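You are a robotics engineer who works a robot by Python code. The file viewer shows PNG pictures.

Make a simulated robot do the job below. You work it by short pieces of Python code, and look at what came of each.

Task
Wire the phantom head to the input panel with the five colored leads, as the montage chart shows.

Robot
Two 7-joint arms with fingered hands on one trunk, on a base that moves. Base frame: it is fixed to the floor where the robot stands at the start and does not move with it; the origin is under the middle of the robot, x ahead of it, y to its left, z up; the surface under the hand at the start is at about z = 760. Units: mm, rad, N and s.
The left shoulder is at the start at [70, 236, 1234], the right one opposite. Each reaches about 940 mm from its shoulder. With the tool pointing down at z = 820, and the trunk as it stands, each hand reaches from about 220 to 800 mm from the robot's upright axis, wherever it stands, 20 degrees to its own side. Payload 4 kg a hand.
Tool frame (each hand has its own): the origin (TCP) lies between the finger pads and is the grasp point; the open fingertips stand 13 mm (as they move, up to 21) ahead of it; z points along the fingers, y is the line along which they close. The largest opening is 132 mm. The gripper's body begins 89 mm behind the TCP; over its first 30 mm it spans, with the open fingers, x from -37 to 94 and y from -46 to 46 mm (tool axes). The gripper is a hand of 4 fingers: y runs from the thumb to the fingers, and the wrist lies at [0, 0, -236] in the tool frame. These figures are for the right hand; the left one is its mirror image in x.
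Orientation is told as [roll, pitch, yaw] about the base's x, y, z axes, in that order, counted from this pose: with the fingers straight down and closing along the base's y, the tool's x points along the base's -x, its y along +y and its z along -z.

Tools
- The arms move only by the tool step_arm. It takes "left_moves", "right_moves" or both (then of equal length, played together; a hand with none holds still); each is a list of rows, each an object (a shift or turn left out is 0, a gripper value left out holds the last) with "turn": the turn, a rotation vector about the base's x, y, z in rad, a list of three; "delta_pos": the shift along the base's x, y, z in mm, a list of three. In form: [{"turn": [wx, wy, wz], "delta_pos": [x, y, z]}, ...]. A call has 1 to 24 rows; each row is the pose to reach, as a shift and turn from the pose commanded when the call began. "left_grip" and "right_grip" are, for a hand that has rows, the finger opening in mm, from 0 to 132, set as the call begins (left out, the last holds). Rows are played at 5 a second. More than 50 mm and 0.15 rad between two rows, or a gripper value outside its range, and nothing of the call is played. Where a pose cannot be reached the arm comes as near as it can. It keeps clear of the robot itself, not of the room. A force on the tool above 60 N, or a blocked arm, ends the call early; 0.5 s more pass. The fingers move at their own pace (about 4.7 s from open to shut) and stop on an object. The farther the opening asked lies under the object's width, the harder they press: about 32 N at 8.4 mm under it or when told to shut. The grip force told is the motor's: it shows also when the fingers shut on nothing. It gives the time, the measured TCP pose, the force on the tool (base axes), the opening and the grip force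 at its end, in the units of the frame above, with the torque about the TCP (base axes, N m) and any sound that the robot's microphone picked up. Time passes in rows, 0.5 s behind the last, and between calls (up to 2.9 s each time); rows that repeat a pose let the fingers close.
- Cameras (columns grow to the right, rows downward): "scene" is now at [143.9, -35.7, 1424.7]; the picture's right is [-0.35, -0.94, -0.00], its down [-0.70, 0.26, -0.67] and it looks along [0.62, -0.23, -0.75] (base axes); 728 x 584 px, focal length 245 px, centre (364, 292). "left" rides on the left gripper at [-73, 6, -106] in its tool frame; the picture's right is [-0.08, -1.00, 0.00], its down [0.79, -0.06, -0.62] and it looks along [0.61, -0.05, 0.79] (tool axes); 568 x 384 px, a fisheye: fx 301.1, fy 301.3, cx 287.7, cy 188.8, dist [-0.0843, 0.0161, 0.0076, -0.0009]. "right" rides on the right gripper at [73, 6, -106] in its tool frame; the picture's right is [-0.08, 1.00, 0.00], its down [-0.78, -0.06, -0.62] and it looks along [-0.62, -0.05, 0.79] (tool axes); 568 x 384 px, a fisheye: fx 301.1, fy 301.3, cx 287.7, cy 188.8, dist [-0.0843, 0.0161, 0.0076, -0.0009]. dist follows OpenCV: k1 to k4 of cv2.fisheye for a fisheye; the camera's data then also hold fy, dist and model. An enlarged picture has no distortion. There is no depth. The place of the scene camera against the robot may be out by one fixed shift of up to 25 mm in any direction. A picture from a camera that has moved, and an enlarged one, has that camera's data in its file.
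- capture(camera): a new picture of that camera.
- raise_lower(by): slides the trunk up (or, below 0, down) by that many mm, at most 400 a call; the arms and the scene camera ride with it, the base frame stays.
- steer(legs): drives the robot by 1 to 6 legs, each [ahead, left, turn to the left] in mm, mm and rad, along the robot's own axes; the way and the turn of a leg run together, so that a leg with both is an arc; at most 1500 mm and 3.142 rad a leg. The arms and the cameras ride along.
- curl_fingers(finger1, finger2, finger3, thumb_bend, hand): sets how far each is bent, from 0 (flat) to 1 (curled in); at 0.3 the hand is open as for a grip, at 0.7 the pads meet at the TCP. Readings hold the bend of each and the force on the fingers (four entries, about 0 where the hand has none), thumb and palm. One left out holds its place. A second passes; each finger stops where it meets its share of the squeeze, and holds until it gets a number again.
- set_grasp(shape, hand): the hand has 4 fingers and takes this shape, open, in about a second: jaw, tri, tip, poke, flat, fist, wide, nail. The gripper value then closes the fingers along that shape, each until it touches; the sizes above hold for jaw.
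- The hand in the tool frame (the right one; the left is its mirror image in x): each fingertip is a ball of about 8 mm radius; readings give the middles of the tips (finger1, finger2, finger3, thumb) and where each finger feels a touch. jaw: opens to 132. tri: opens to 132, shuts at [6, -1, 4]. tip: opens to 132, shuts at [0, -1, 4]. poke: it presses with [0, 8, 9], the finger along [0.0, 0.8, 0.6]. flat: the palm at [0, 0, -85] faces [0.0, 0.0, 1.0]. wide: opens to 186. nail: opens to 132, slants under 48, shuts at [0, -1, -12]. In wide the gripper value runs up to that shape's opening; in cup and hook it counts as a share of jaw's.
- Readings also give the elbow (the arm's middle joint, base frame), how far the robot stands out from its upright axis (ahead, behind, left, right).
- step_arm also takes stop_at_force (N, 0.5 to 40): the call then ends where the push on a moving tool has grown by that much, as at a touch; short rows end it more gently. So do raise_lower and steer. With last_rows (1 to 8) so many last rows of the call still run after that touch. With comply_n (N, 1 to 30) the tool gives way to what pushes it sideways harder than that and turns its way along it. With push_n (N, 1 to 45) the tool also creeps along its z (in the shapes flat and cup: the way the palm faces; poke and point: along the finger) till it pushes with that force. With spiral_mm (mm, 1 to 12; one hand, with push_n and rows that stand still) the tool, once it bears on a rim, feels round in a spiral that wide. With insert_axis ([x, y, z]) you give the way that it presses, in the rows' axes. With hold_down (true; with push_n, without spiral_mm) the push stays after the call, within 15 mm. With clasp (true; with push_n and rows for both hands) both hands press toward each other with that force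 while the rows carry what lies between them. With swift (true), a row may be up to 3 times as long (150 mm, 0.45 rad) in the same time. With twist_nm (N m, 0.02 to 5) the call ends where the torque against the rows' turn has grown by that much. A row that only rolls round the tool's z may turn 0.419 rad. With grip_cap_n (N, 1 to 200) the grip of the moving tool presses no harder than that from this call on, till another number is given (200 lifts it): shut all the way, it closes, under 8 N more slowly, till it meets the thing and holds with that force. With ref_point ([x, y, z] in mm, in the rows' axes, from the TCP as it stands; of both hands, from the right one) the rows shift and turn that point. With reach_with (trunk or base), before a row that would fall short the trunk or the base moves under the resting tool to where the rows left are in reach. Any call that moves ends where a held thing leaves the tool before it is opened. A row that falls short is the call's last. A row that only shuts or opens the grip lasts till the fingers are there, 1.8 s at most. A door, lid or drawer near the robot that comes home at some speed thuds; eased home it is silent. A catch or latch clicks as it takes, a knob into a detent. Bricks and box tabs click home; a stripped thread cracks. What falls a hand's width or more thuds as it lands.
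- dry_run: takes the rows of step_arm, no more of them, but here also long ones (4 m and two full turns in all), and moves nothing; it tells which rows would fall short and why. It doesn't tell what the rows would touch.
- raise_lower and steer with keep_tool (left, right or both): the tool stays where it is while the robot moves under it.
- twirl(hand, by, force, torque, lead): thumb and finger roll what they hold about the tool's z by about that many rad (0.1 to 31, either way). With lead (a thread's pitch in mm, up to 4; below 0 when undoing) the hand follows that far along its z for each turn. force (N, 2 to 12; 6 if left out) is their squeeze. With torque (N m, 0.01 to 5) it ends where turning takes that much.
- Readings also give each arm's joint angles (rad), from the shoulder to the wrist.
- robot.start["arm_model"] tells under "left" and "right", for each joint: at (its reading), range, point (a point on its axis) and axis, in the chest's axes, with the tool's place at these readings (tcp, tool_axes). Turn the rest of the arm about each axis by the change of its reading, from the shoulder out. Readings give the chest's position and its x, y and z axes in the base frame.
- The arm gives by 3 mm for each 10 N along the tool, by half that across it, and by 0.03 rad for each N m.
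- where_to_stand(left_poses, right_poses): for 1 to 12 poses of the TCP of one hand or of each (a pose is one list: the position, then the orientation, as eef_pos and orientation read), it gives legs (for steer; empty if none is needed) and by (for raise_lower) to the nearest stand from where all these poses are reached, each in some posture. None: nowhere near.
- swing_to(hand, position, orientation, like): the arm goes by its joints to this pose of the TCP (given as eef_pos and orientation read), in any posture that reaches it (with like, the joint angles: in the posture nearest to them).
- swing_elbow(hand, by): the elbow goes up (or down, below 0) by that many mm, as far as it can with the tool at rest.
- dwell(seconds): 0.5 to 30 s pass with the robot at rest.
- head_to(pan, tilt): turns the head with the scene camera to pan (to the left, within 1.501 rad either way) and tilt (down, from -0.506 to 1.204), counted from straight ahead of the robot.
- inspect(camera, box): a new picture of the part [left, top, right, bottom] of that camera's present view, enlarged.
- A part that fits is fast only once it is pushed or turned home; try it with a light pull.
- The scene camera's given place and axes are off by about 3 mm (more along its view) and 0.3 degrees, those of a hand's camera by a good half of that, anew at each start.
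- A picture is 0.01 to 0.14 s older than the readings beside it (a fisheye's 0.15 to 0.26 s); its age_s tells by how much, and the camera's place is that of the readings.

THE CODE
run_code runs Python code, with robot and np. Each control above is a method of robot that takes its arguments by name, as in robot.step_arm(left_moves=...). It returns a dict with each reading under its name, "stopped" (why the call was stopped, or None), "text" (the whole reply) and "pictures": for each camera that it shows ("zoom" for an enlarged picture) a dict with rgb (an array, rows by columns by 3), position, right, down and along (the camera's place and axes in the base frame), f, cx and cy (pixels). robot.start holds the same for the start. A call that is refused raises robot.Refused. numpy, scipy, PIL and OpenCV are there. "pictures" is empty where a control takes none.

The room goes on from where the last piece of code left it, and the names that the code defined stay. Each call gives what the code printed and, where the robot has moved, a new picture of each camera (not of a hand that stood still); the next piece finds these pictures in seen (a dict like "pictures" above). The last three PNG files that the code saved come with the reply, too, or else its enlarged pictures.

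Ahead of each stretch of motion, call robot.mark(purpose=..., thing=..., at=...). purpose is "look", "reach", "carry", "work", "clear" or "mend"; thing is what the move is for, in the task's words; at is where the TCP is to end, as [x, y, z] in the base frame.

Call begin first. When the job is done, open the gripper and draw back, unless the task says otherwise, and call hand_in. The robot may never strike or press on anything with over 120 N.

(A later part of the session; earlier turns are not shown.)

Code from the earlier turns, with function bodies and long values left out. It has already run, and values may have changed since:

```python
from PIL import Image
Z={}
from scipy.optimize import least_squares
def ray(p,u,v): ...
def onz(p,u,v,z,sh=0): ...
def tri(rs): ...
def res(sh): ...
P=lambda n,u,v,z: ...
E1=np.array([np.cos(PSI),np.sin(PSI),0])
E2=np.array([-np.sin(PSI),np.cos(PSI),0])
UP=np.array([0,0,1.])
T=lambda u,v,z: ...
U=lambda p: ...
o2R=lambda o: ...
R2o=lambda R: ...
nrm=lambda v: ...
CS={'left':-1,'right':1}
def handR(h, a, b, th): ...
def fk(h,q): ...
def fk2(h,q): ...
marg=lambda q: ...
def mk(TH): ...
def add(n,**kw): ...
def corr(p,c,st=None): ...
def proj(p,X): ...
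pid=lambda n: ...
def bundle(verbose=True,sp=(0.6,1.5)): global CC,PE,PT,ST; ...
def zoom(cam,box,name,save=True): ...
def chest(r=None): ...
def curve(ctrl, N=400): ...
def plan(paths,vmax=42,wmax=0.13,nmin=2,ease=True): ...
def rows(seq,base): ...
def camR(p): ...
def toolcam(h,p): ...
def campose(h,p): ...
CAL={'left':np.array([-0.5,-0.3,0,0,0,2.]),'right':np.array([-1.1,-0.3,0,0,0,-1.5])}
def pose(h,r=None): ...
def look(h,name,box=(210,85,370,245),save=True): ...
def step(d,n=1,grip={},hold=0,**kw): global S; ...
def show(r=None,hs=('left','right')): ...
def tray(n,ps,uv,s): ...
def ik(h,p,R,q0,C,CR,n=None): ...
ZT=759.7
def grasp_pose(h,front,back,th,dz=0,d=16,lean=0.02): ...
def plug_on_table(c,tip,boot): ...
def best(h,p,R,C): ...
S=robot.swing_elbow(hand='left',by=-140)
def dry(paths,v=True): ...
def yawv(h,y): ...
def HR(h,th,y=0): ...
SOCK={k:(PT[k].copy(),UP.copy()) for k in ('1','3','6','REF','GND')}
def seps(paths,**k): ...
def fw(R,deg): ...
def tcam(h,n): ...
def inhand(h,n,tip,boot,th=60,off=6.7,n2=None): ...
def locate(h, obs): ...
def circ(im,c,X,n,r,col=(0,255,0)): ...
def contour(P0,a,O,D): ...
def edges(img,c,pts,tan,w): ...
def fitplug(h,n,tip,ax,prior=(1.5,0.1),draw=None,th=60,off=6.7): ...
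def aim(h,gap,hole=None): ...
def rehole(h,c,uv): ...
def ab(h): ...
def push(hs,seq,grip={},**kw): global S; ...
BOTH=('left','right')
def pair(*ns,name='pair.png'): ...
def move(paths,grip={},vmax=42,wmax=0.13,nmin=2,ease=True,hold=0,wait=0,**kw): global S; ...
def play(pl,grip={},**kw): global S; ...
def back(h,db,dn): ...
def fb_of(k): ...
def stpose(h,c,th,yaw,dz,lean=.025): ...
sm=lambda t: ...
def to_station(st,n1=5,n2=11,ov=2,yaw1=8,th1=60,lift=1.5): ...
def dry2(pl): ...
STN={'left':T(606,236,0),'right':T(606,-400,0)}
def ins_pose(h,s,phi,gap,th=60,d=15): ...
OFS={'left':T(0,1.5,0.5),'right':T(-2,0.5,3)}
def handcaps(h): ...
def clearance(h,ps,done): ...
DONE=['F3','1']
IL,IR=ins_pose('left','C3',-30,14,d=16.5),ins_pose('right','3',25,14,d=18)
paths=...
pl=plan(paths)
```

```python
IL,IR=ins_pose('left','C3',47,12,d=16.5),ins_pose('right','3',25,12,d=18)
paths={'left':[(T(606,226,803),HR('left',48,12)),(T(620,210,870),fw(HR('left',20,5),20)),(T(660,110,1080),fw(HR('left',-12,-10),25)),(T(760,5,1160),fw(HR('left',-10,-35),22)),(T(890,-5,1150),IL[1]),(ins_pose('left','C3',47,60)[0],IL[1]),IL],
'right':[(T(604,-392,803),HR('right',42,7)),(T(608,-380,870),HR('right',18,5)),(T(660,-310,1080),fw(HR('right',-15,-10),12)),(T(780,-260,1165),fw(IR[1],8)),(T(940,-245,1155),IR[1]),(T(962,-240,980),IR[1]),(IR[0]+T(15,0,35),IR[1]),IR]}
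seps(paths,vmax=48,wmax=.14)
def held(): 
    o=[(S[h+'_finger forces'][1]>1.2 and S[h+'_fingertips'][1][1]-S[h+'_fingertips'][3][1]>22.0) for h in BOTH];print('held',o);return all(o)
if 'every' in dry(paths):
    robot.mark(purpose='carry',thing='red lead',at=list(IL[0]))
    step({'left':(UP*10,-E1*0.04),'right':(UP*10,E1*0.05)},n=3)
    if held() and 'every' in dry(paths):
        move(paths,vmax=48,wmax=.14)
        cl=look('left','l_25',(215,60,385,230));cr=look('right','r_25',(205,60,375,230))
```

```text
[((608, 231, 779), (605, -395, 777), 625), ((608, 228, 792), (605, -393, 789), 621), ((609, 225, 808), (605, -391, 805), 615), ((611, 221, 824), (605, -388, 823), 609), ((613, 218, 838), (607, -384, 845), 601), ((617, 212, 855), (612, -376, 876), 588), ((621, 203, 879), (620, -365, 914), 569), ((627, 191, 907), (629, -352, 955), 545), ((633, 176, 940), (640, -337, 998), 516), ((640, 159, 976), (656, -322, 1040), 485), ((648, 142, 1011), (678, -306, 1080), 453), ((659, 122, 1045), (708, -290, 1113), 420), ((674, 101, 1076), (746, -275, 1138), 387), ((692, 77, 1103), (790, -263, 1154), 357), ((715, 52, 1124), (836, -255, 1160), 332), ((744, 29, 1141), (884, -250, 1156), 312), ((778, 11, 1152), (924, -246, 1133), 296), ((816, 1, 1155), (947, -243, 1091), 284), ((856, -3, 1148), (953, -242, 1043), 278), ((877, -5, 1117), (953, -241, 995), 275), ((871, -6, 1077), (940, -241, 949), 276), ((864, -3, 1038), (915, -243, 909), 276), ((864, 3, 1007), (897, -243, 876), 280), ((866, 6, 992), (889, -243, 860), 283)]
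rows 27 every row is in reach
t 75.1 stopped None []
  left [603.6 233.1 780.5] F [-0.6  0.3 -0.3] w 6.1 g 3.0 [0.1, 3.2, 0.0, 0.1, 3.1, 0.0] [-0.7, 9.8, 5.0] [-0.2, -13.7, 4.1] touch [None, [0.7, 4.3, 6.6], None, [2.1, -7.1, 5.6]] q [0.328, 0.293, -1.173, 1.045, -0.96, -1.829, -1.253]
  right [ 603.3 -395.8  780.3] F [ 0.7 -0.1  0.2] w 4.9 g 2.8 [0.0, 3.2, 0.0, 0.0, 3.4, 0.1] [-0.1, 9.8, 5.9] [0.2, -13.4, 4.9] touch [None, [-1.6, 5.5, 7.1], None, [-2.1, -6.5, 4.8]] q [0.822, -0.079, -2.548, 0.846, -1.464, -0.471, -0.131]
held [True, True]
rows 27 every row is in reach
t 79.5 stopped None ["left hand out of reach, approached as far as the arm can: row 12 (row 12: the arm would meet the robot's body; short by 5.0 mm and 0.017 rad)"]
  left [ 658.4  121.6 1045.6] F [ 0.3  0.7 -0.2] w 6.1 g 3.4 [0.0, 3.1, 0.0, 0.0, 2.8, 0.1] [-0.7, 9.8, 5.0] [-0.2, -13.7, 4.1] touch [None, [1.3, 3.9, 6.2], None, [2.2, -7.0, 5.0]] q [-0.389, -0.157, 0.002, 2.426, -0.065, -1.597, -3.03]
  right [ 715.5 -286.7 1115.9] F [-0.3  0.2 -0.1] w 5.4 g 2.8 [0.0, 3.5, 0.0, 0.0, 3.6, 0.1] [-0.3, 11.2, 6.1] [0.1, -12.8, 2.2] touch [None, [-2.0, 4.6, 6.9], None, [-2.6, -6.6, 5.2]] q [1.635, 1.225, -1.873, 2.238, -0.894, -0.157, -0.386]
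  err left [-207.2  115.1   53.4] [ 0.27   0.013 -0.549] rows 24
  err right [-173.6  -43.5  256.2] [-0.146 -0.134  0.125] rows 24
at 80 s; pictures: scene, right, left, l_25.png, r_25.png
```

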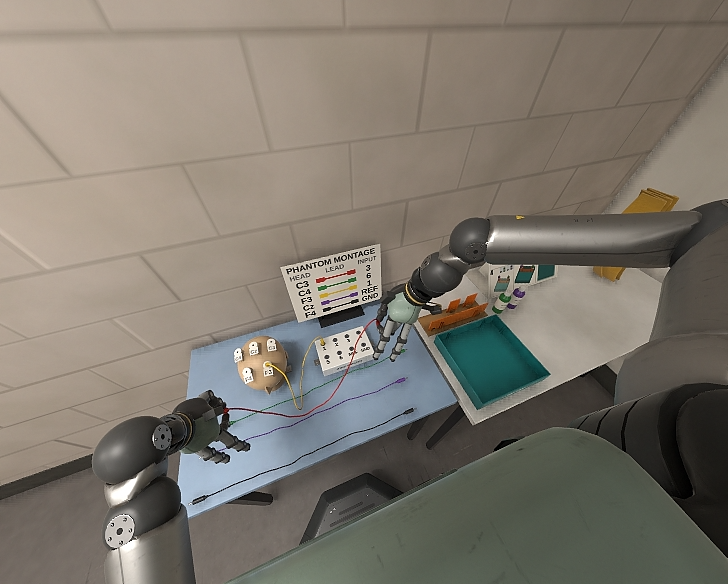

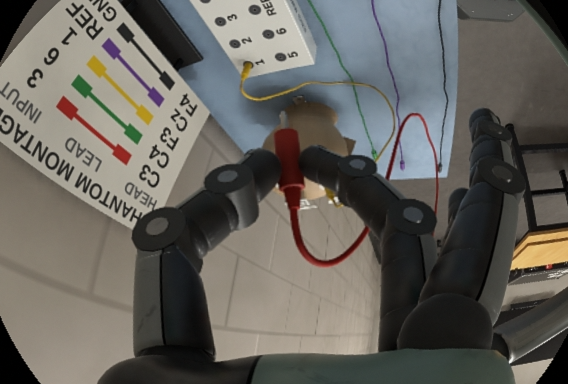

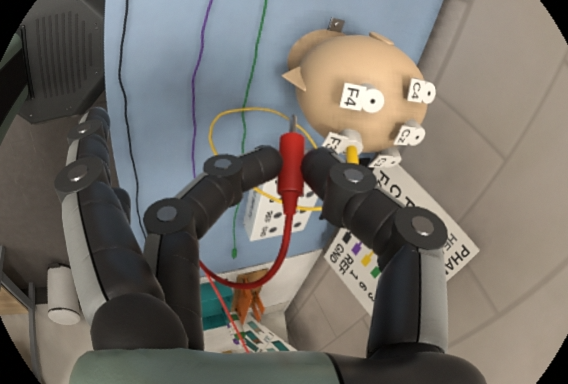

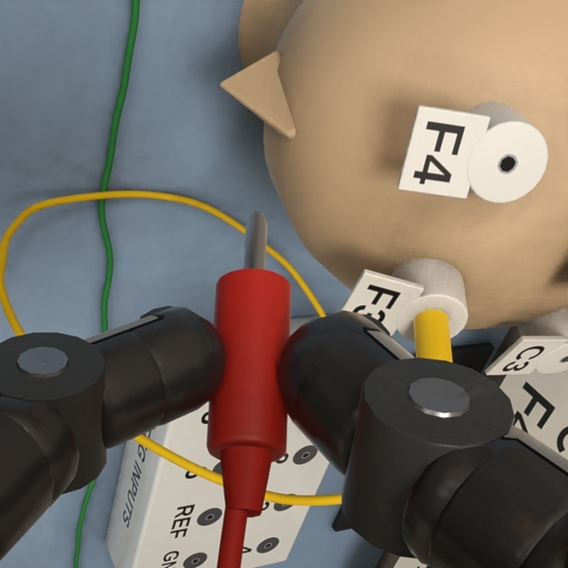

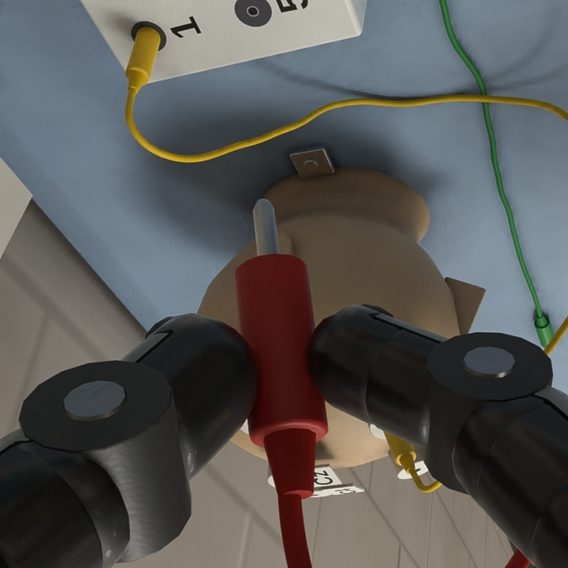

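```python
print(U(S['left_elbow']))
p,R=pose('left')
for q0 in ([0.4,.7,-.8,2.0,-.96,-.7,-1.2],S['left_joint angles']):
    q,e,el=ik('left',p,R,q0,*chest());print(q,e,U(el))
robot.mark(purpose='mend',thing='red lead',at=list(p))
S=robot.swing_elbow(hand='left',by=150);show();print(U(S['left_elbow']))
paths={'left':[(T(715,45,1140),fw(HR('left',-10,-30),24)),(T(790,0,1160),fw(HR('left',-10,-38),22)),(T(890,-5,1150),IL[1]),(ins_pose('left','C3',47,60)[0],IL[1]),IL],
'right':[(T(790,-260,1165),fw(IR[1],8)),(T(940,-245,1155),IR[1]),(T(962,-240,980),IR[1]),(IR[0]+T(15,0,35),IR[1]),IR]}
seps(paths);dry(paths)
```

```text
[ 222.96   114.458 1130.6  ]
[ 1.316  0.983 -1.811  2.394 -1.091 -0.831 -0.208] 0.029404831076034872 [ 532.811  438.976 1394.019]
[-0.372 -0.166  0.015  2.414 -0.13  -1.602 -2.979] 0.12630091993042297 [ 226.554  111.336 1125.825]
t 80.6 stopped None ['left hand out of reach, approached as far as the arm can: row 1']
  left [ 658.7  120.4 1045.4] F [-1.   0.2 -0.1] w 6.1 g 2.3 [0.1, 3.1, 0.0, 0.0, 2.9, 0.1] [-0.7, 9.8, 5.0] [0.6, -14.8, 3.9] touch [None, [1.1, 4.0, 6.3], None, [1.1, -6.8, 4.5]] q [-0.387, -0.148, -0.003, 2.424, -0.066, -1.597, -3.018]
  right [ 717.1 -288.9 1115. ] F [ 0.  -0.4  0.4] w 5.4 g 2.3 [0.1, 3.5, 0.0, 0.0, 3.3, 0.0] [-0.3, 11.2, 6.1] [0.1, -12.8, 2.2] touch [None, [-1.2, 5.0, 7.1], None, [-1.9, -6.0, 5.2]] q [1.635, 1.227, -1.873, 2.236, -0.894, -0.157, -0.387]
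[ 223.308  116.122 1127.9  ]
[((664, 113, 1055), (729, -284, 1123), 408), ((676, 98, 1073), (755, -275, 1137), 387), ((692, 79, 1096), (790, -265, 1151), 362), ((709, 59, 1118), (828, -258, 1159), 340), ((729, 40, 1137), (867, -252, 1160), 323), ((755, 21, 1151), (904, -248, 1149), 308), ((785, 7, 1156), (933, -245, 1123), 294), ((818, 0, 1156), (948, -243, 1087), 283), ((852, -3, 1153), (953, -242, 1048), 279), ((876, -5, 1131), (954, -241, 1008), 277), ((876, -6, 1097), (947, -241, 969), 277), ((868, -5, 1064), (931, -242, 934), 277), ((864, -2, 1030), (910, -243, 900), 277), ((864, 3, 1005), (895, -243, 874), 280), ((866, 6, 992), (889, -243, 860), 283)]
rows 15 every row is in reach
at 81 s; pictures: scene
```

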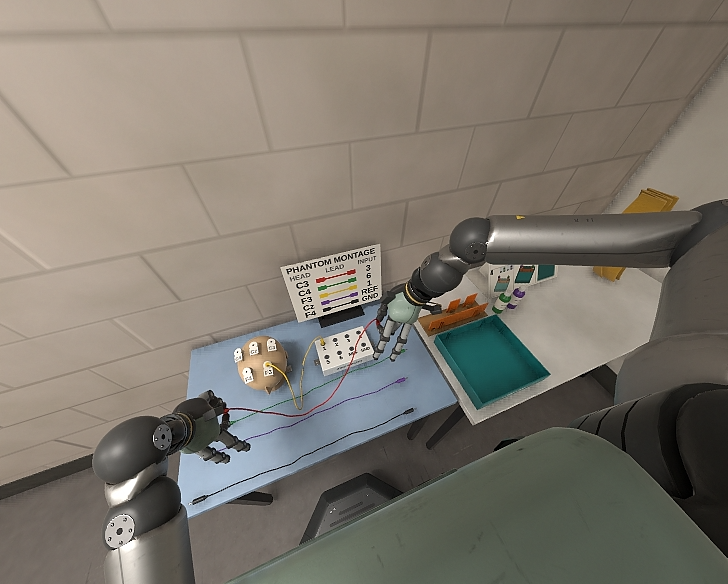

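```python
paths['left']=[(T(700,100,1100),fw(HR('left',-14,-5),40)),(T(770,15,1160),fw(HR('left',-14,-25),32)),(T(890,-5,1150),IL[1]),(ins_pose('left','C3',47,60)[0],IL[1]),IL]
robot.mark(purpose='carry',thing='red lead',at=list(IL[0]))
if 'every' in dry(paths):
    move(paths)
    cl=look('left','l_25',(215,60,385,230));cr=look('right','r_25',(205,60,375,230))
```

```text
rows 15 left hand would fall short: row 1, 2, 3, 4 (row 1: the arm would meet the robot's body; short by 10.0 mm and 0.035 rad; another posture of the arm rea
at 81 s; pictures: scene
```

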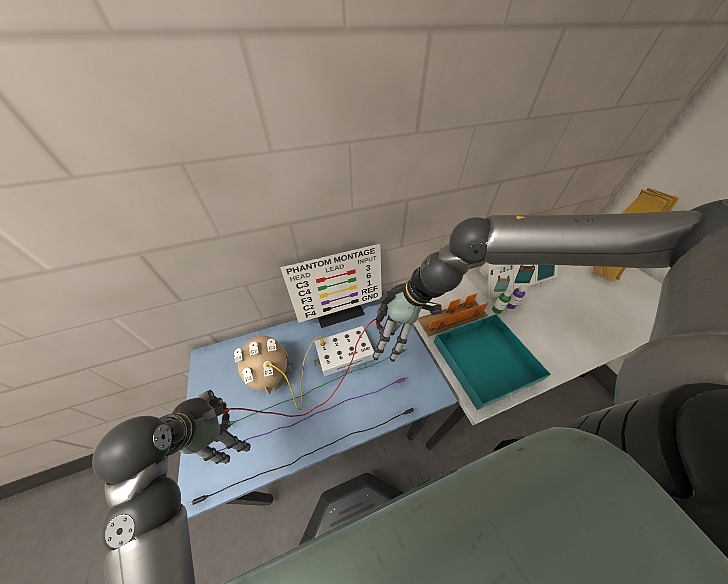

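```python
paths['left']=[(T(715,85,1100),fw(HR('left',-8,-12),26)),(T(785,10,1160),fw(HR('left',-12,-30),26)),(T(890,-5,1150),IL[1]),(ins_pose('left','C3',47,60)[0],IL[1]),IL]
if 'every' in dry(paths):
    move(paths)
    cl=look('left','l_25',(215,60,385,230));cr=look('right','r_25',(205,60,375,230))
```

```text
rows 15 every row is in reach
t 84.7 stopped None []
  left [866.8   6.4 991.7] F [-0.6 -1.   0.1] w 5.4 g 2.3 [0.1, 3.2, 0.0, 0.0, 3.0, 0.0] [-0.7, 9.8, 5.0] [-0.2, -13.5, 3.0] touch [None, [0.2, 4.1, 6.6], None, [2.3, -6.8, 6.2]] q [0.211, 0.051, -0.4, 1.695, -0.023, -1.354, -1.946]
  right [ 887.2 -240.8  864. ] F [ 0.5 -0.4 -0.5] w 5.5 g 2.9 [0.1, 3.5, 0.0, 0.1, 3.8, 0.0] [-0.3, 10.2, 6.2] [-0.4, -13.9, 3.9] touch [None, [-2.3, 4.7, 6.9], None, [-2.9, -6.9, 5.3]] q [1.14, 0.525, -1.913, 0.998, -0.463, 0.257, -0.559]
  err left [ 1.2 -0.1 -0.5] [ 0.001  0.003 -0.005] rows 15
  err right [-1.9  2.5  4.3] [-0.001 -0.001 -0.001] rows 15
at 85 s; pictures: scene, right, left, l_25.png, r_25.png
```

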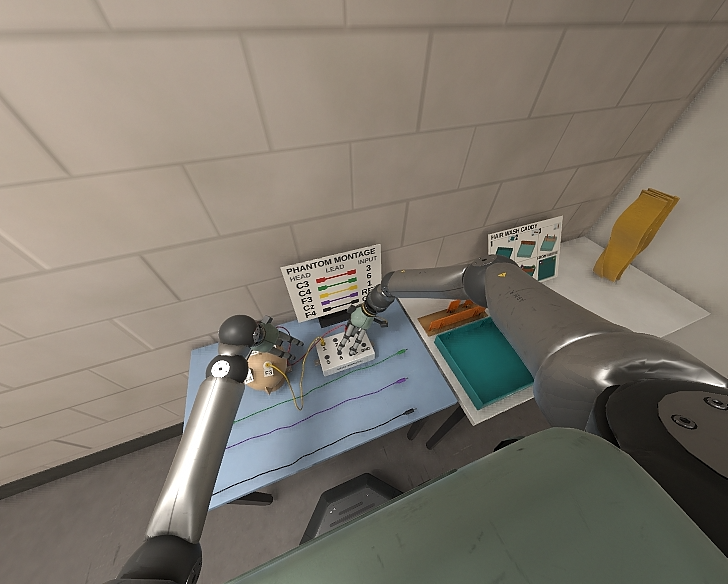

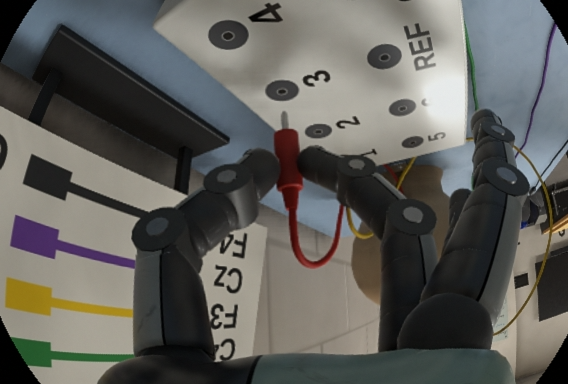

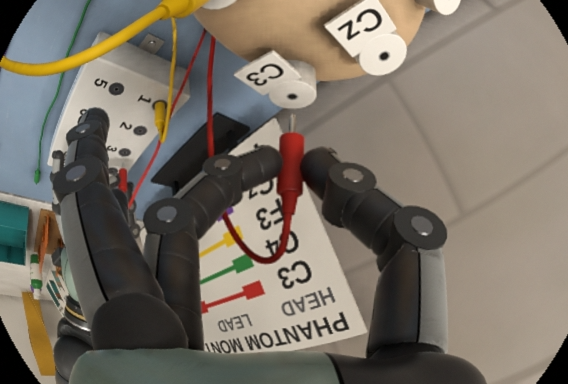

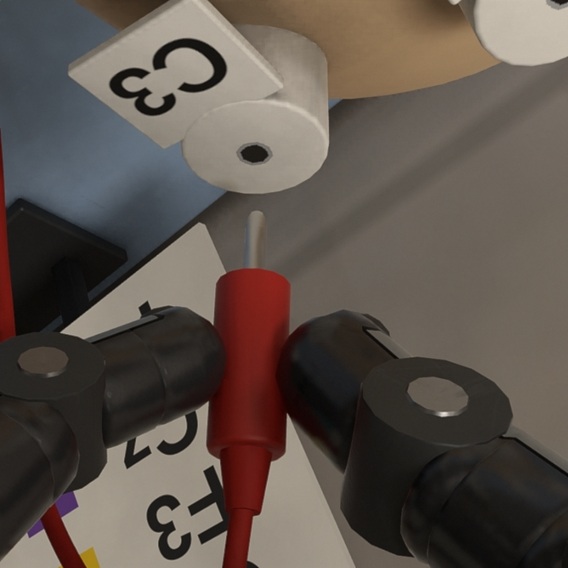

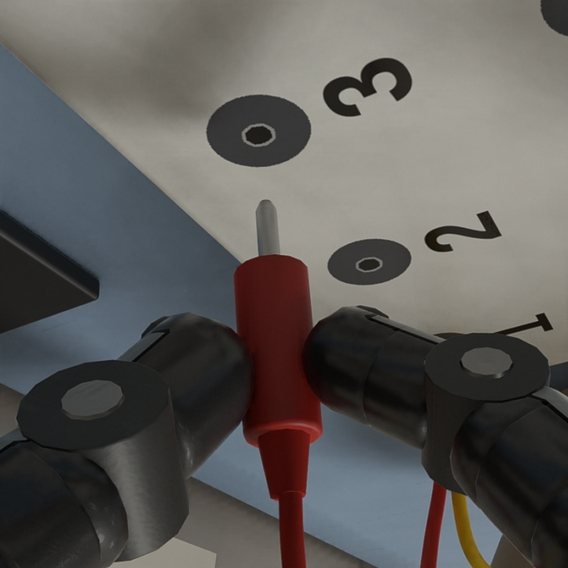

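```python
def inhand2(h,n,tip,boot,off=6.7,L=51.15):
    c=tcam(h,n);o,d1=ray(c,*tip);_,d2=ray(c,*boot)
    b=np.array([-CS[h]*np.sin(np.radians(60)),0,.5]);a0=np.array([CS[h]*.5,0,np.sin(np.radians(60))])
    def f(t):
        A,B=o+d1*t[0],o+d2*t[1];a=nrm(A-B);m=A+a*((4.0-A@a0)/(a@a0));return [(np.linalg.norm(A-B)-L)/0.3,(m@b-off)/0.5,(a@b)/0.05]
    t=least_squares(f,[147,127]).x;A,B=o+d1*t[0],o+d2*t[1];a=nrm(A-B)
    print(h,'tip',A.round(1),'axis',a,'th',np.degrees(np.arctan2(a[2],CS[h]*a[0])).round(1));return A-0.2*a,a
inhand('left','l_25',(257,210),(242,511));inhand('right','r_25',(266,200),(290,495))
IH={'left':inhand2('left','l_25',(257,210),(242,511)),'right':inhand2('right','r_25',(266,200),(290,495))}
zoom('left',[260,0,470,125],'l_25w',False);zoom('right',[195,10,435,160],'r_25w',False);pair('l_25w','r_25w')
```

```text
left tip [-12.   -1.3  34.2] axis [-0.5   -0.012  0.866] len 52.4
right tip [12.8 -1.4 35.6] axis [ 0.5   -0.034  0.866] len 51.9
left tip [-12.7  -1.2  32.7] axis [-0.535 -0.009  0.845] th 57.6
right tip [13.2 -1.4 34.7] axis [ 0.519 -0.033  0.854] th 58.7
at 85 s; pictures: pair.png
```

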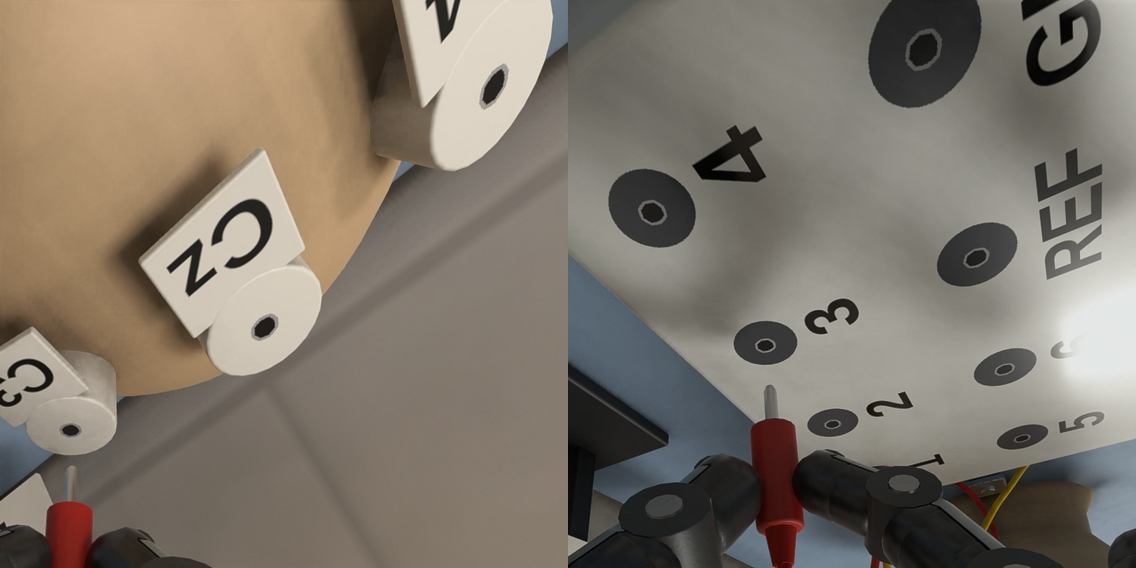

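```python
sL=locate('left',[('l_25','C3',254.5,153),('l_25w','Cz',265,326.5),('l_25w','C4',493.5,86.5)])
sR=locate('right',[('r_25','3',258.5,134),('r_25','2',369.5,264),('r_25w','4',84,212),('r_25w','GND',355.5,49),('r_25w','REF',408.5,257.5),('r_25w','6',436.5,369)])
HOLE={'left':(PT['C3']+sL,SOCK['C3'][1]),'right':(PT['3']+sR,UP)}
rehole('left',cl,(254.5,153));rehole('right',cr,(258.5,134))
im=Z['l_25']['rgb'].copy();X,n=HOLE['left']
for dd in (-.7,-15): circ(im,cl,X+n*dd,n,12)
Image.fromarray(im[0:220,150:370]).resize((660,660),Image.LANCZOS).save('ov.png')
move({h:[aim(h,6),aim(h,2.5)] for h in IH},vmax=8)
cl=look('left','l_26',(225,80,365,220),False);cr=look('right','r_26',(220,80,360,220),False);pair('l_26','r_26')
```

```text
left shift [-0.7  2.3  2.5] res [0.07 0.14 0.09]
right shift [-0.9  2.1  5.1] res [0.08 0.21 0.23 0.23 0.1  0.1 ]
left hole moved [ 0.  -0.1  0. ] gap 10.9 lat [ 1.3 -0.1  0.2]
right hole moved [-0.1  0.  -0. ] gap 14.9 lat [-1.3 -0.6  0. ]
t 85.9 stopped None []
  left [866.9  10.3 983.4] F [-0.5 -0.2 -0.6] w 5.4 g 3.2 [0.0, 3.2, 0.0, 0.0, 3.0, 0.0] [-0.7, 9.8, 5.0] [-0.2, -13.5, 3.0] touch [None, [1.0, 4.7, 6.4], None, [2.5, -7.4, 6.4]] q [0.162, 0.016, -0.333, 1.7, -0.016, -1.292, -2.025]
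  right [ 890.8 -242.4  852.7] F [-0.7 -0.2 -0.1] w 5.5 g 2.7 [0.0, 3.6, 0.1, 0.1, 3.7, 0.1] [-0.3, 10.2, 6.2] [-0.4, -13.9, 3.9] touch [None, [-2.0, 4.1, 6.9], None, [-1.6, -7.2, 4.3]] q [1.11, 0.48, -1.913, 0.887, -0.454, 0.351, -0.567]
  err left [ 0.2 -0.3 -1.4] [-0.001 -0.001  0.001] rows 4
  err right [-0.5 -0.2  0.4] [-0.     0.002 -0.003] rows 4
at 86 s; pictures: scene, right, left, ov.png, pair.png
```

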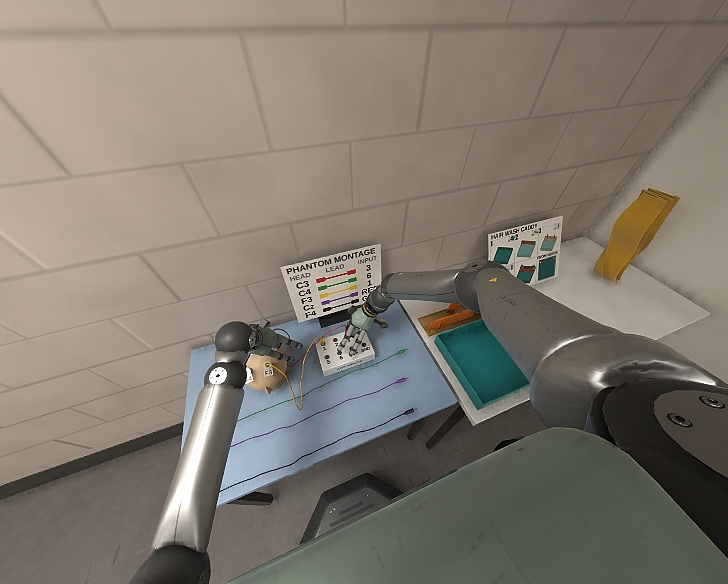

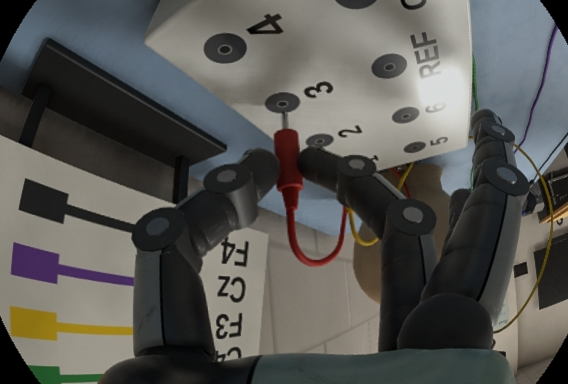

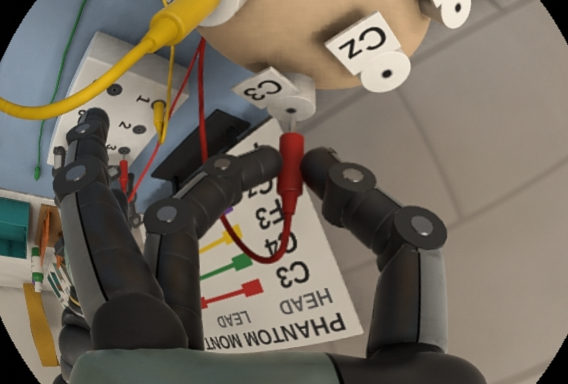

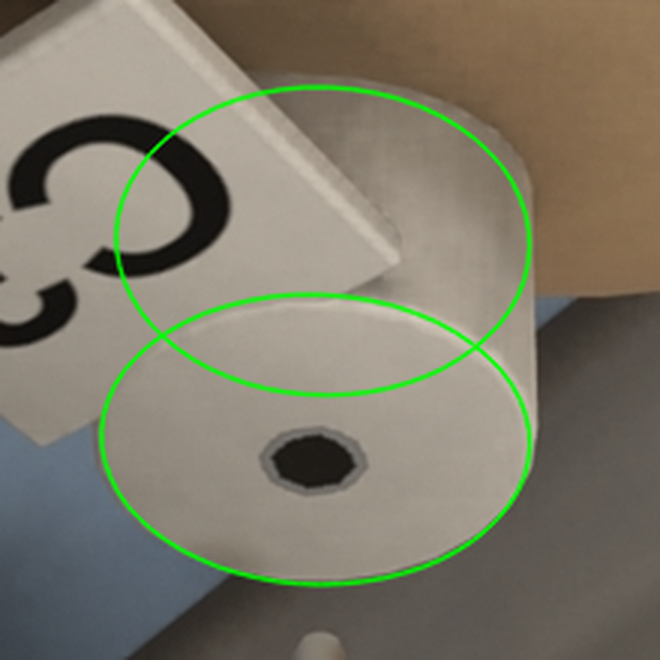

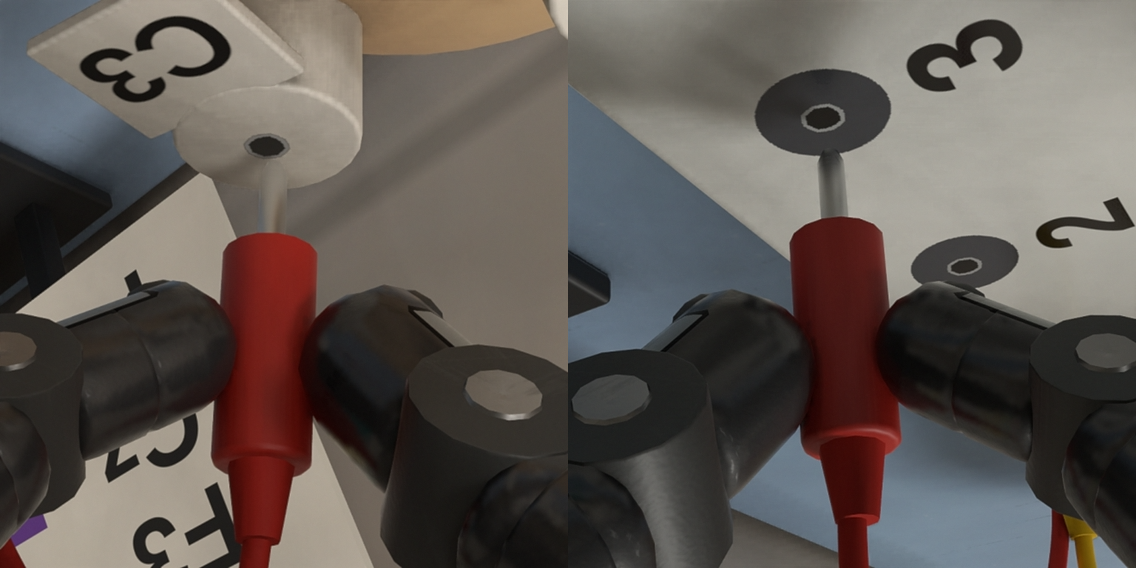

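```python
rehole('left',cl,(266.5,146));rehole('right',cr,(255,117.5))
robot.mark(purpose='work',thing='red lead',at=list(aim('left',-14)[0]))
def enter(hs=BOTH,depth=5):
    pl={}
    for h in hs:
        p,R=pose(h);X,n=HOLE[h];g=(p+R@IH[h][0]-X)@n
        pl[h]=[(X+n*s-R@IH[h][0],R) for s in (max(1.2,g*.6),0.3,-1.0,-2.5,-4,-depth)]
    play(pl,stop_at_force=3.5)
enter()
cl=look('left','l_27',(225,80,365,220),False);cr=look('right','r_27',(220,80,360,220),False);pair('l_27','r_27')
```

```text
left hole moved [-0.7  0.2 -1. ] gap 1.7 lat [1.2 0.5 0.3]
right hole moved [ 0.8 -2.4 -2.4] gap 4.1 lat [0.  1.5 0. ]
t 87.3 stopped None []
  left [865.7  11.6 977.9] F [-0.6  0.6 -0.5] w 5.4 g 2.8 [0.0, 3.2, 0.0, 0.1, 2.9, 0.1] [-0.7, 9.8, 5.0] [-0.2, -13.5, 3.0] touch [None, [1.0, 4.7, 6.5], None, [2.0, -7.2, 6.1]] q [0.157, 0.017, -0.333, 1.691, -0.019, -1.274, -2.023]
  right [ 889.3 -244.4  842.3] F [0.6 0.4 1.3] w 5.7 g 2.4 [0.0, 3.6, 0.0, 0.0, 3.9, 0.0] [-0.3, 10.2, 6.2] [-0.4, -13.9, 3.9] touch [None, [-1.5, 4.0, 6.0], None, [-2.0, -6.7, 5.1]] q [1.093, 0.463, -1.916, 0.845, -0.442, 0.368, -0.576]
  err left [-1.2 -1.3  1.3] [0.001 0.001 0.001] rows 6
  err right [-2.8  0.2 -0.1] [ 0.     0.001 -0.001] rows 6
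at 87 s; pictures: scene, right, left, pair.png
```

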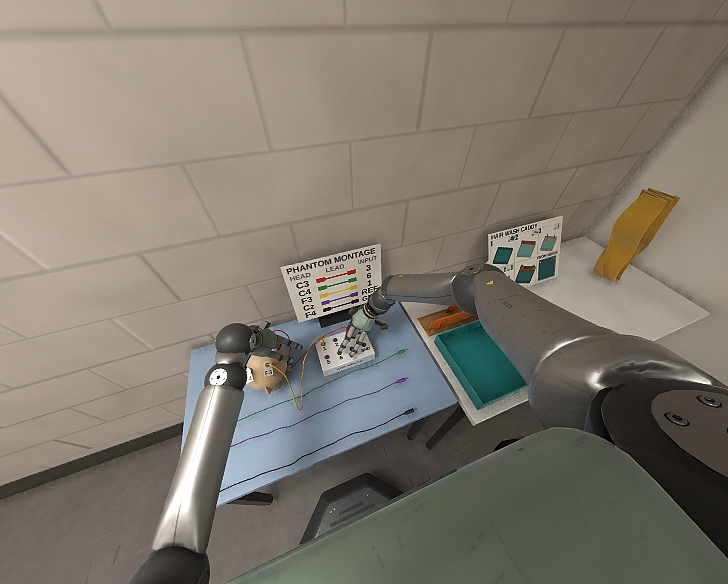

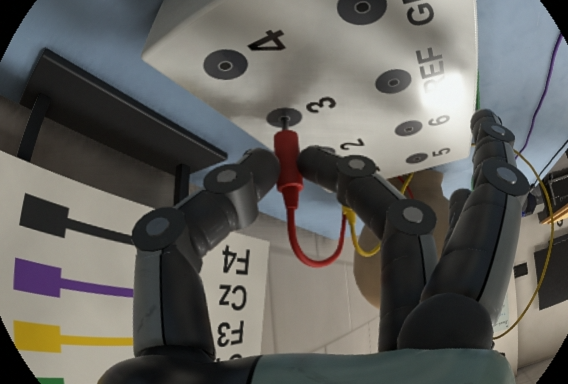

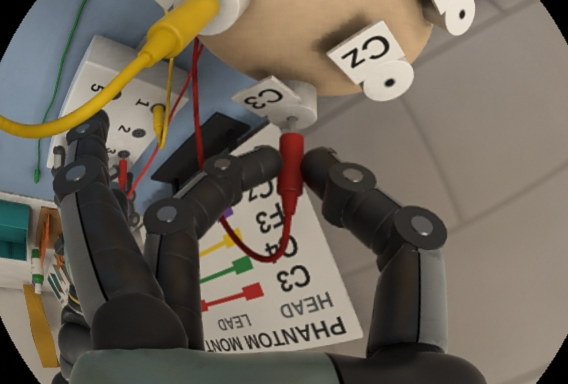

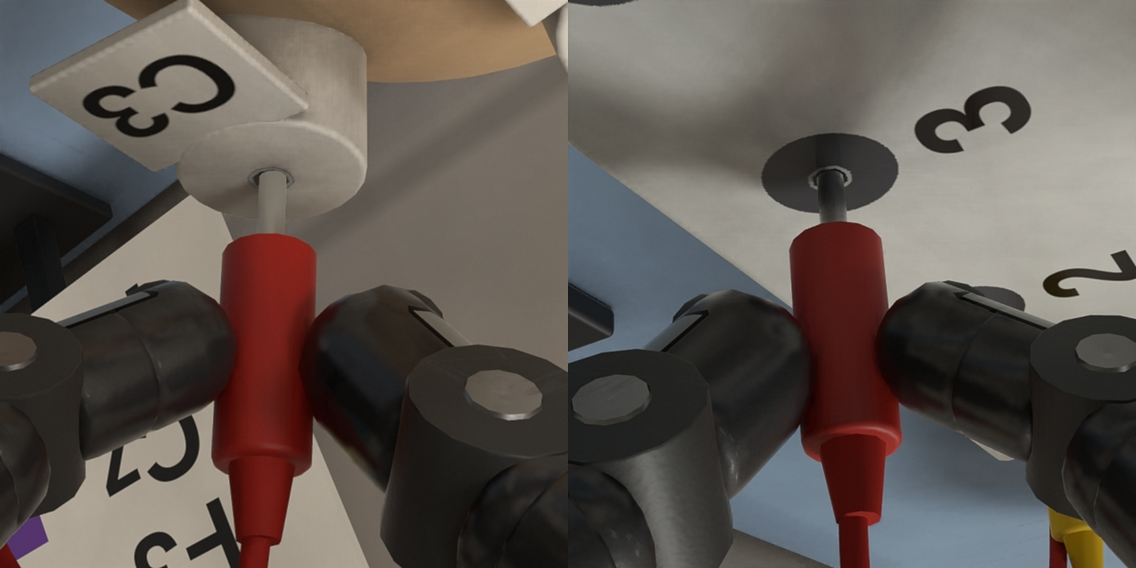

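```python
def press(D,cap=11,bb=0.5):
    fr=[.1,.24,.4,.55,.68,.8,.91,1]
    push(list(D),{h:[(D[h]*f,bb*min(1,f*2.5)) for f in fr] for h in D},grip={h:0 for h in D},grip_cap_n=cap)
press({'left':16.0,'right':15.2})
cl=look('left','l_28',(225,80,365,220),False);cr=look('right','r_28',(220,80,360,220),False);pair('l_28','r_28')
```

```text
t 89.3 stopped None ['heard: snap, snap']
  left [868.4  14.9 966.1] F [-2.6 -2.4  6. ] w 6.5 g 10.6 [0.0, 10.8, 0.0, 0.0, 10.1, 0.1] [-0.2, 8.6, 3.6] [-0.2, -13.5, 3.0] touch [None, [2.5, 3.7, 6.6], None, [1.4, -7.6, 4.4]] q [0.157, 0.016, -0.319, 1.651, -0.033, -1.234, -2.021]
  right [ 889.5 -241.8  831.5] F [-1.1 -0.6  8.8] w 6.7 g 10.7 [0.1, 12.1, 0.0, 0.1, 11.7, 0.1] [0.0, 9.8, 4.8] [0.0, -11.9, 2.8] touch [None, [-1.1, 4.4, 6.3], None, [-2.1, -5.8, 4.3]] q [1.065, 0.417, -1.923, 0.756, -0.424, 0.407, -0.586]
   left F a,b,y [-6.7 -0.8  1.6]
   right F a,b,y [-8.8 -1.   1. ]
at 89 s; pictures: scene, right, left, pair.png
```

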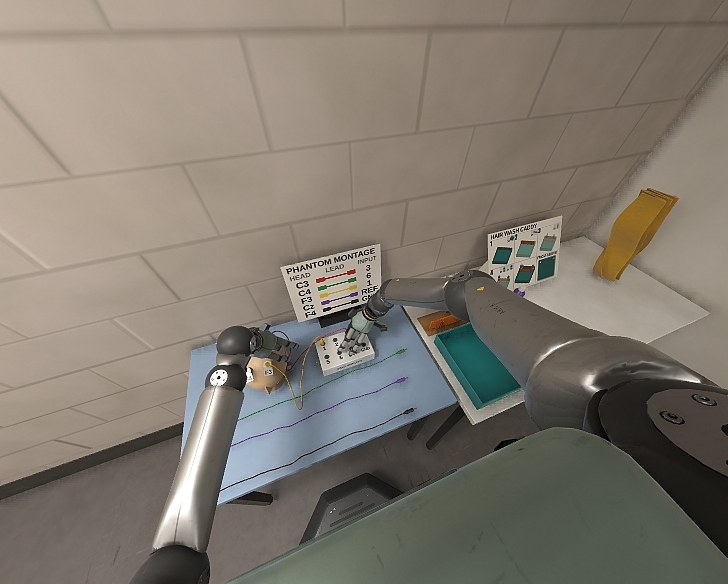

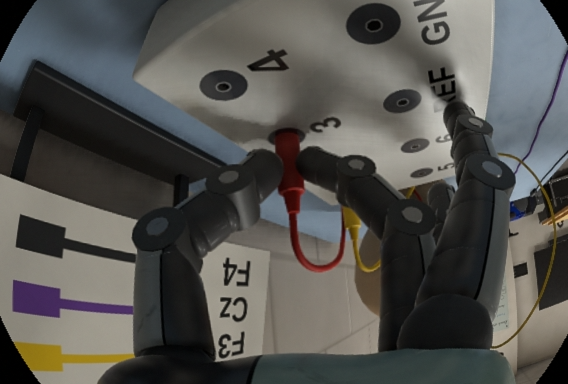

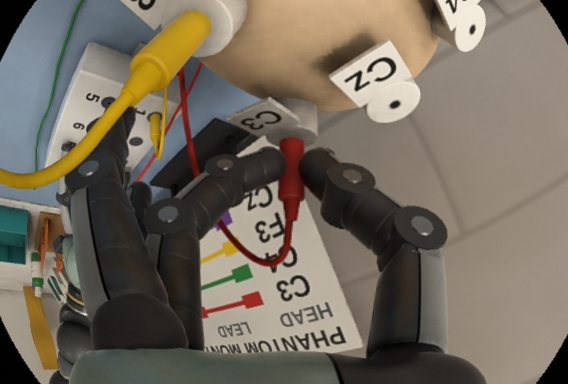

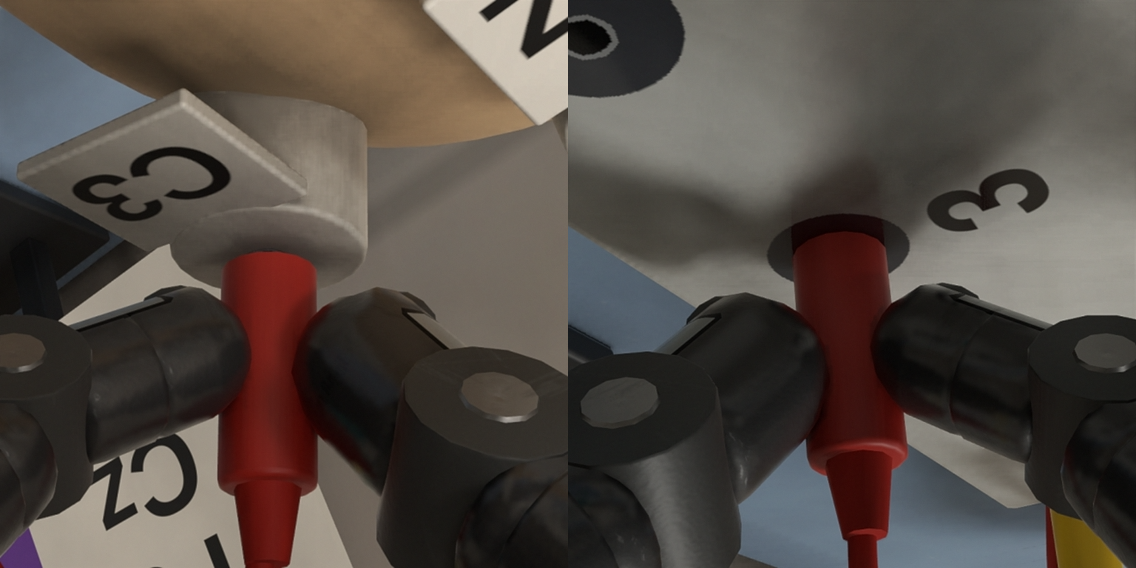

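```python
push(BOTH,{'left':[(1.4,0),(2.7,0),(2.7,0),(-0.5,-.2),(-3.3,-.3)],'right':[(.7,0),(1.3,0),(1.3,0),(-3,-.3),(-6.5,-.5)]})
cl=look('left','l_29',(225,80,365,220),False);cr=look('right','r_29',(220,80,360,220),False);pair('l_29','r_29')
zoom('scene',[170,395,270,515],'lp3');zoom('scene',[370,338,440,425],'rp3');
```

```text
t 90.7 stopped None []
  left [868.5  14.1 964.6] F [-1.9 -1.6  0.2] w 5.4 g 11.0 [0.0, 9.5, 0.0, 0.1, 7.7, 0.0] [0.2, 7.7, 4.1] [-0.6, -12.6, 3.7] touch [None, [1.6, 4.4, 6.4], None, [3.1, -6.7, 4.5]] q [0.154, 0.019, -0.321, 1.658, -0.035, -1.241, -2.018]
  right [ 891.  -243.4  832.9] F [-0.4  2.2 -1.7] w 4.6 g 9.1 [0.0, 5.4, 0.1, 0.0, 5.0, 0.0] [-0.2, 10.2, 5.8] [-0.2, -13.4, 3.2] touch [None, [-2.0, 5.3, 6.2], None, [-2.3, -5.4, 4.8]] q [1.072, 0.433, -1.92, 0.785, -0.433, 0.391, -0.585]
   left F a,b,y [-0.9 -0.4  2.3]
   right F a,b,y [1.7 1.9 1.2]
at 91 s; pictures: scene, pair.png, lp3.png, rp3.png
```

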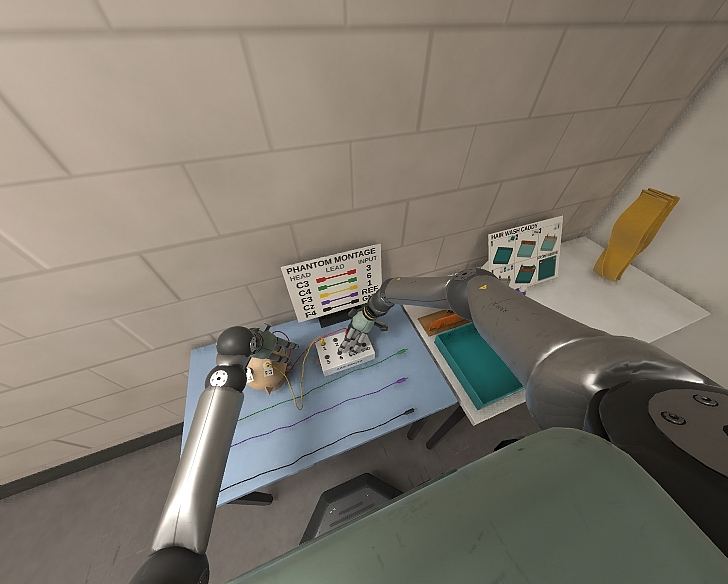

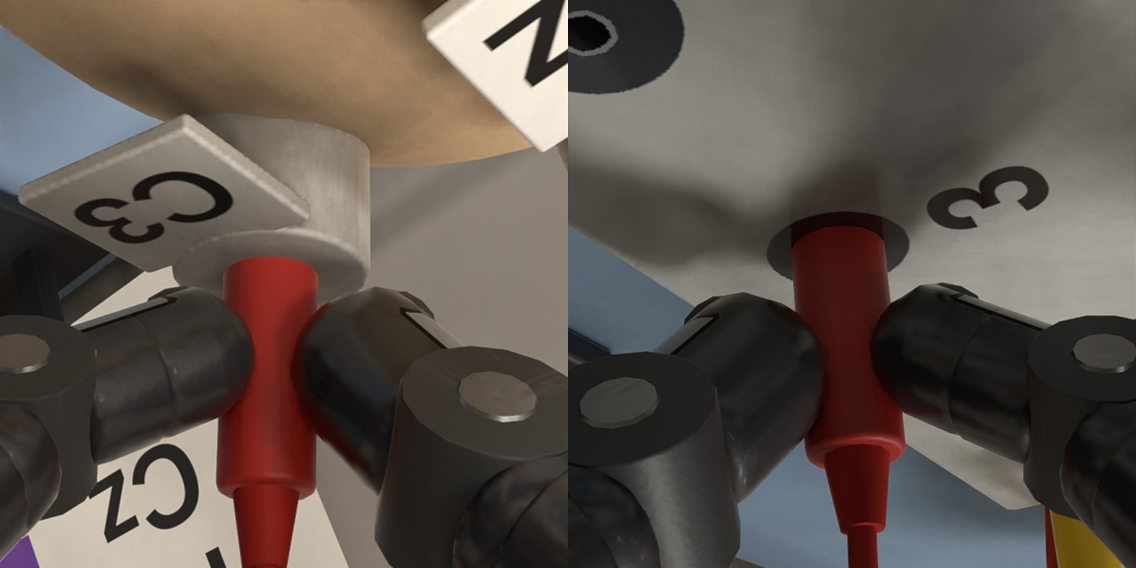

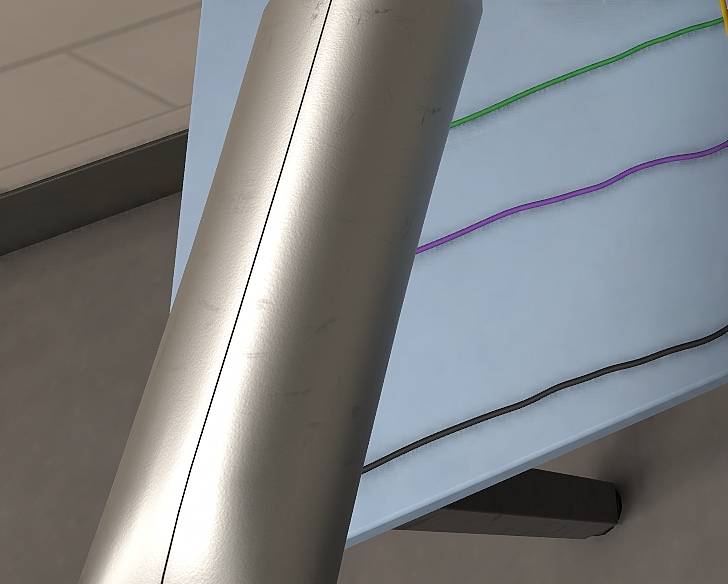

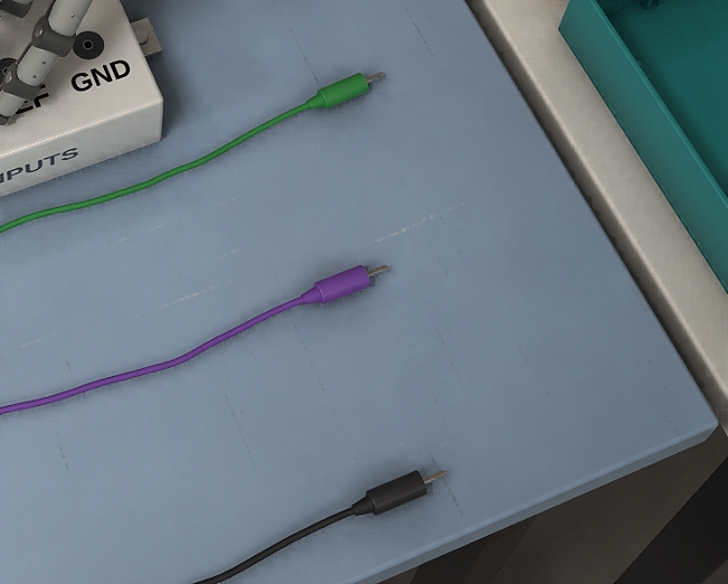

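```python
push(['left'],[(-1,0),(-1.9,0)])
look('left','l_30',(225,80,365,220),False)
DONE+=['C3','3']
c=corr(Z['l_22'],CAL['left']);fl=onz(c,553,152,ZT+6);c=corr(Z['r_22'],CAL['right']);fr=onz(c,14,243,ZT+6);print(U(fl),U(fr))
G={'left':grasp_pose('left',fl,fl-28*E2,0,dz=16,d=15,lean=.03),'right':grasp_pose('right',fr,fr+28*E2,0,dz=16,d=15,lean=.03)}
paths={'left':[back('left',22,45),(back('left',45,100)[0]+E2*20,pose('left')[1]),(T(720,230,1030),fw(HR('left',-15,-10),20)),(G['left'][0]+UP*60,fw(G['left'][1],4)),G['left']],
'right':[back('right',35,55),(T(780,-340,900),HR('right',-12,-8)),(G['right'][0]+UP*45,G['right'][1]),G['right']]}
pl=plan(paths);print([clearance(h,pl[h][2:],DONE) for h in BOTH])
robot.mark(purpose='reach',thing='purple lead',at=list(G['left'][0]-UP*16))
if 'every' in dry(paths):
    move(paths,grip={'left':20,'right':20},wait=3,vmax=42,grip_cap_n=200)
    cl=look('left','l_31',(180,60,400,280));cr=look('right','r_31',(180,60,400,280));Image.fromarray(Z['l_30']['rgb']).save('l_30.png')
```

```text
t 91.6 stopped None []
  left [867.9  16.2 966.1] F [-0.5 -0.1 -2.6] w 5.3 g 7.9 [0.0, 4.8, 0.0, 0.0, 4.0, 0.1] [-0.5, 9.1, 6.0] [-0.6, -12.6, 3.7] touch [None, [3.4, 3.8, 6.7], None, [3.2, -5.0, 5.1]] q [0.154, 0.021, -0.323, 1.662, -0.035, -1.244, -2.016]
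   left F a,b,y [ 2.4 -0.   1.2]
[675.578 286.375 765.7  ] [ 677.288 -382.961  765.7  ]
[(30.6, 'outer', 'F3', 0), (29.8, 'dist', '3', 0)]
rows 15 every row is in reach
t 99.1 stopped None []
  left [677.5 269.  787.7] F [-0.3  0.5 -0.9] w 19.9 g 0.1 [0.1, 0.0, 0.1, 0.0, 0.0, 0.0] [-0.6, 18.5, 4.6] [-0.3, -20.5, 4.3] touch None q [0.497, 0.852, -1.115, 1.396, -0.948, -0.534, -1.365]
  right [ 675.2 -367.9  790.4] F [-0.3 -0.1 -0.2] w 21.7 g 0.0 [0.1, 0.1, 0.0, 0.1, 0.1, 0.1] [0.6, 18.7, 4.9] [0.7, -19.5, 3.0] touch None q [1.141, 0.731, -2.166, 1.484, -0.632, -0.265, -0.85]
  err left [ 3.  -2.4 -2.3] [-0.002 -0.     0.002] rows 18
  err right [-0.9  0.   0.4] [ 0.007 -0.003  0.001] rows 18
at 99 s; pictures: scene, right, left, l_31.png, r_31.png, l_30.png
```

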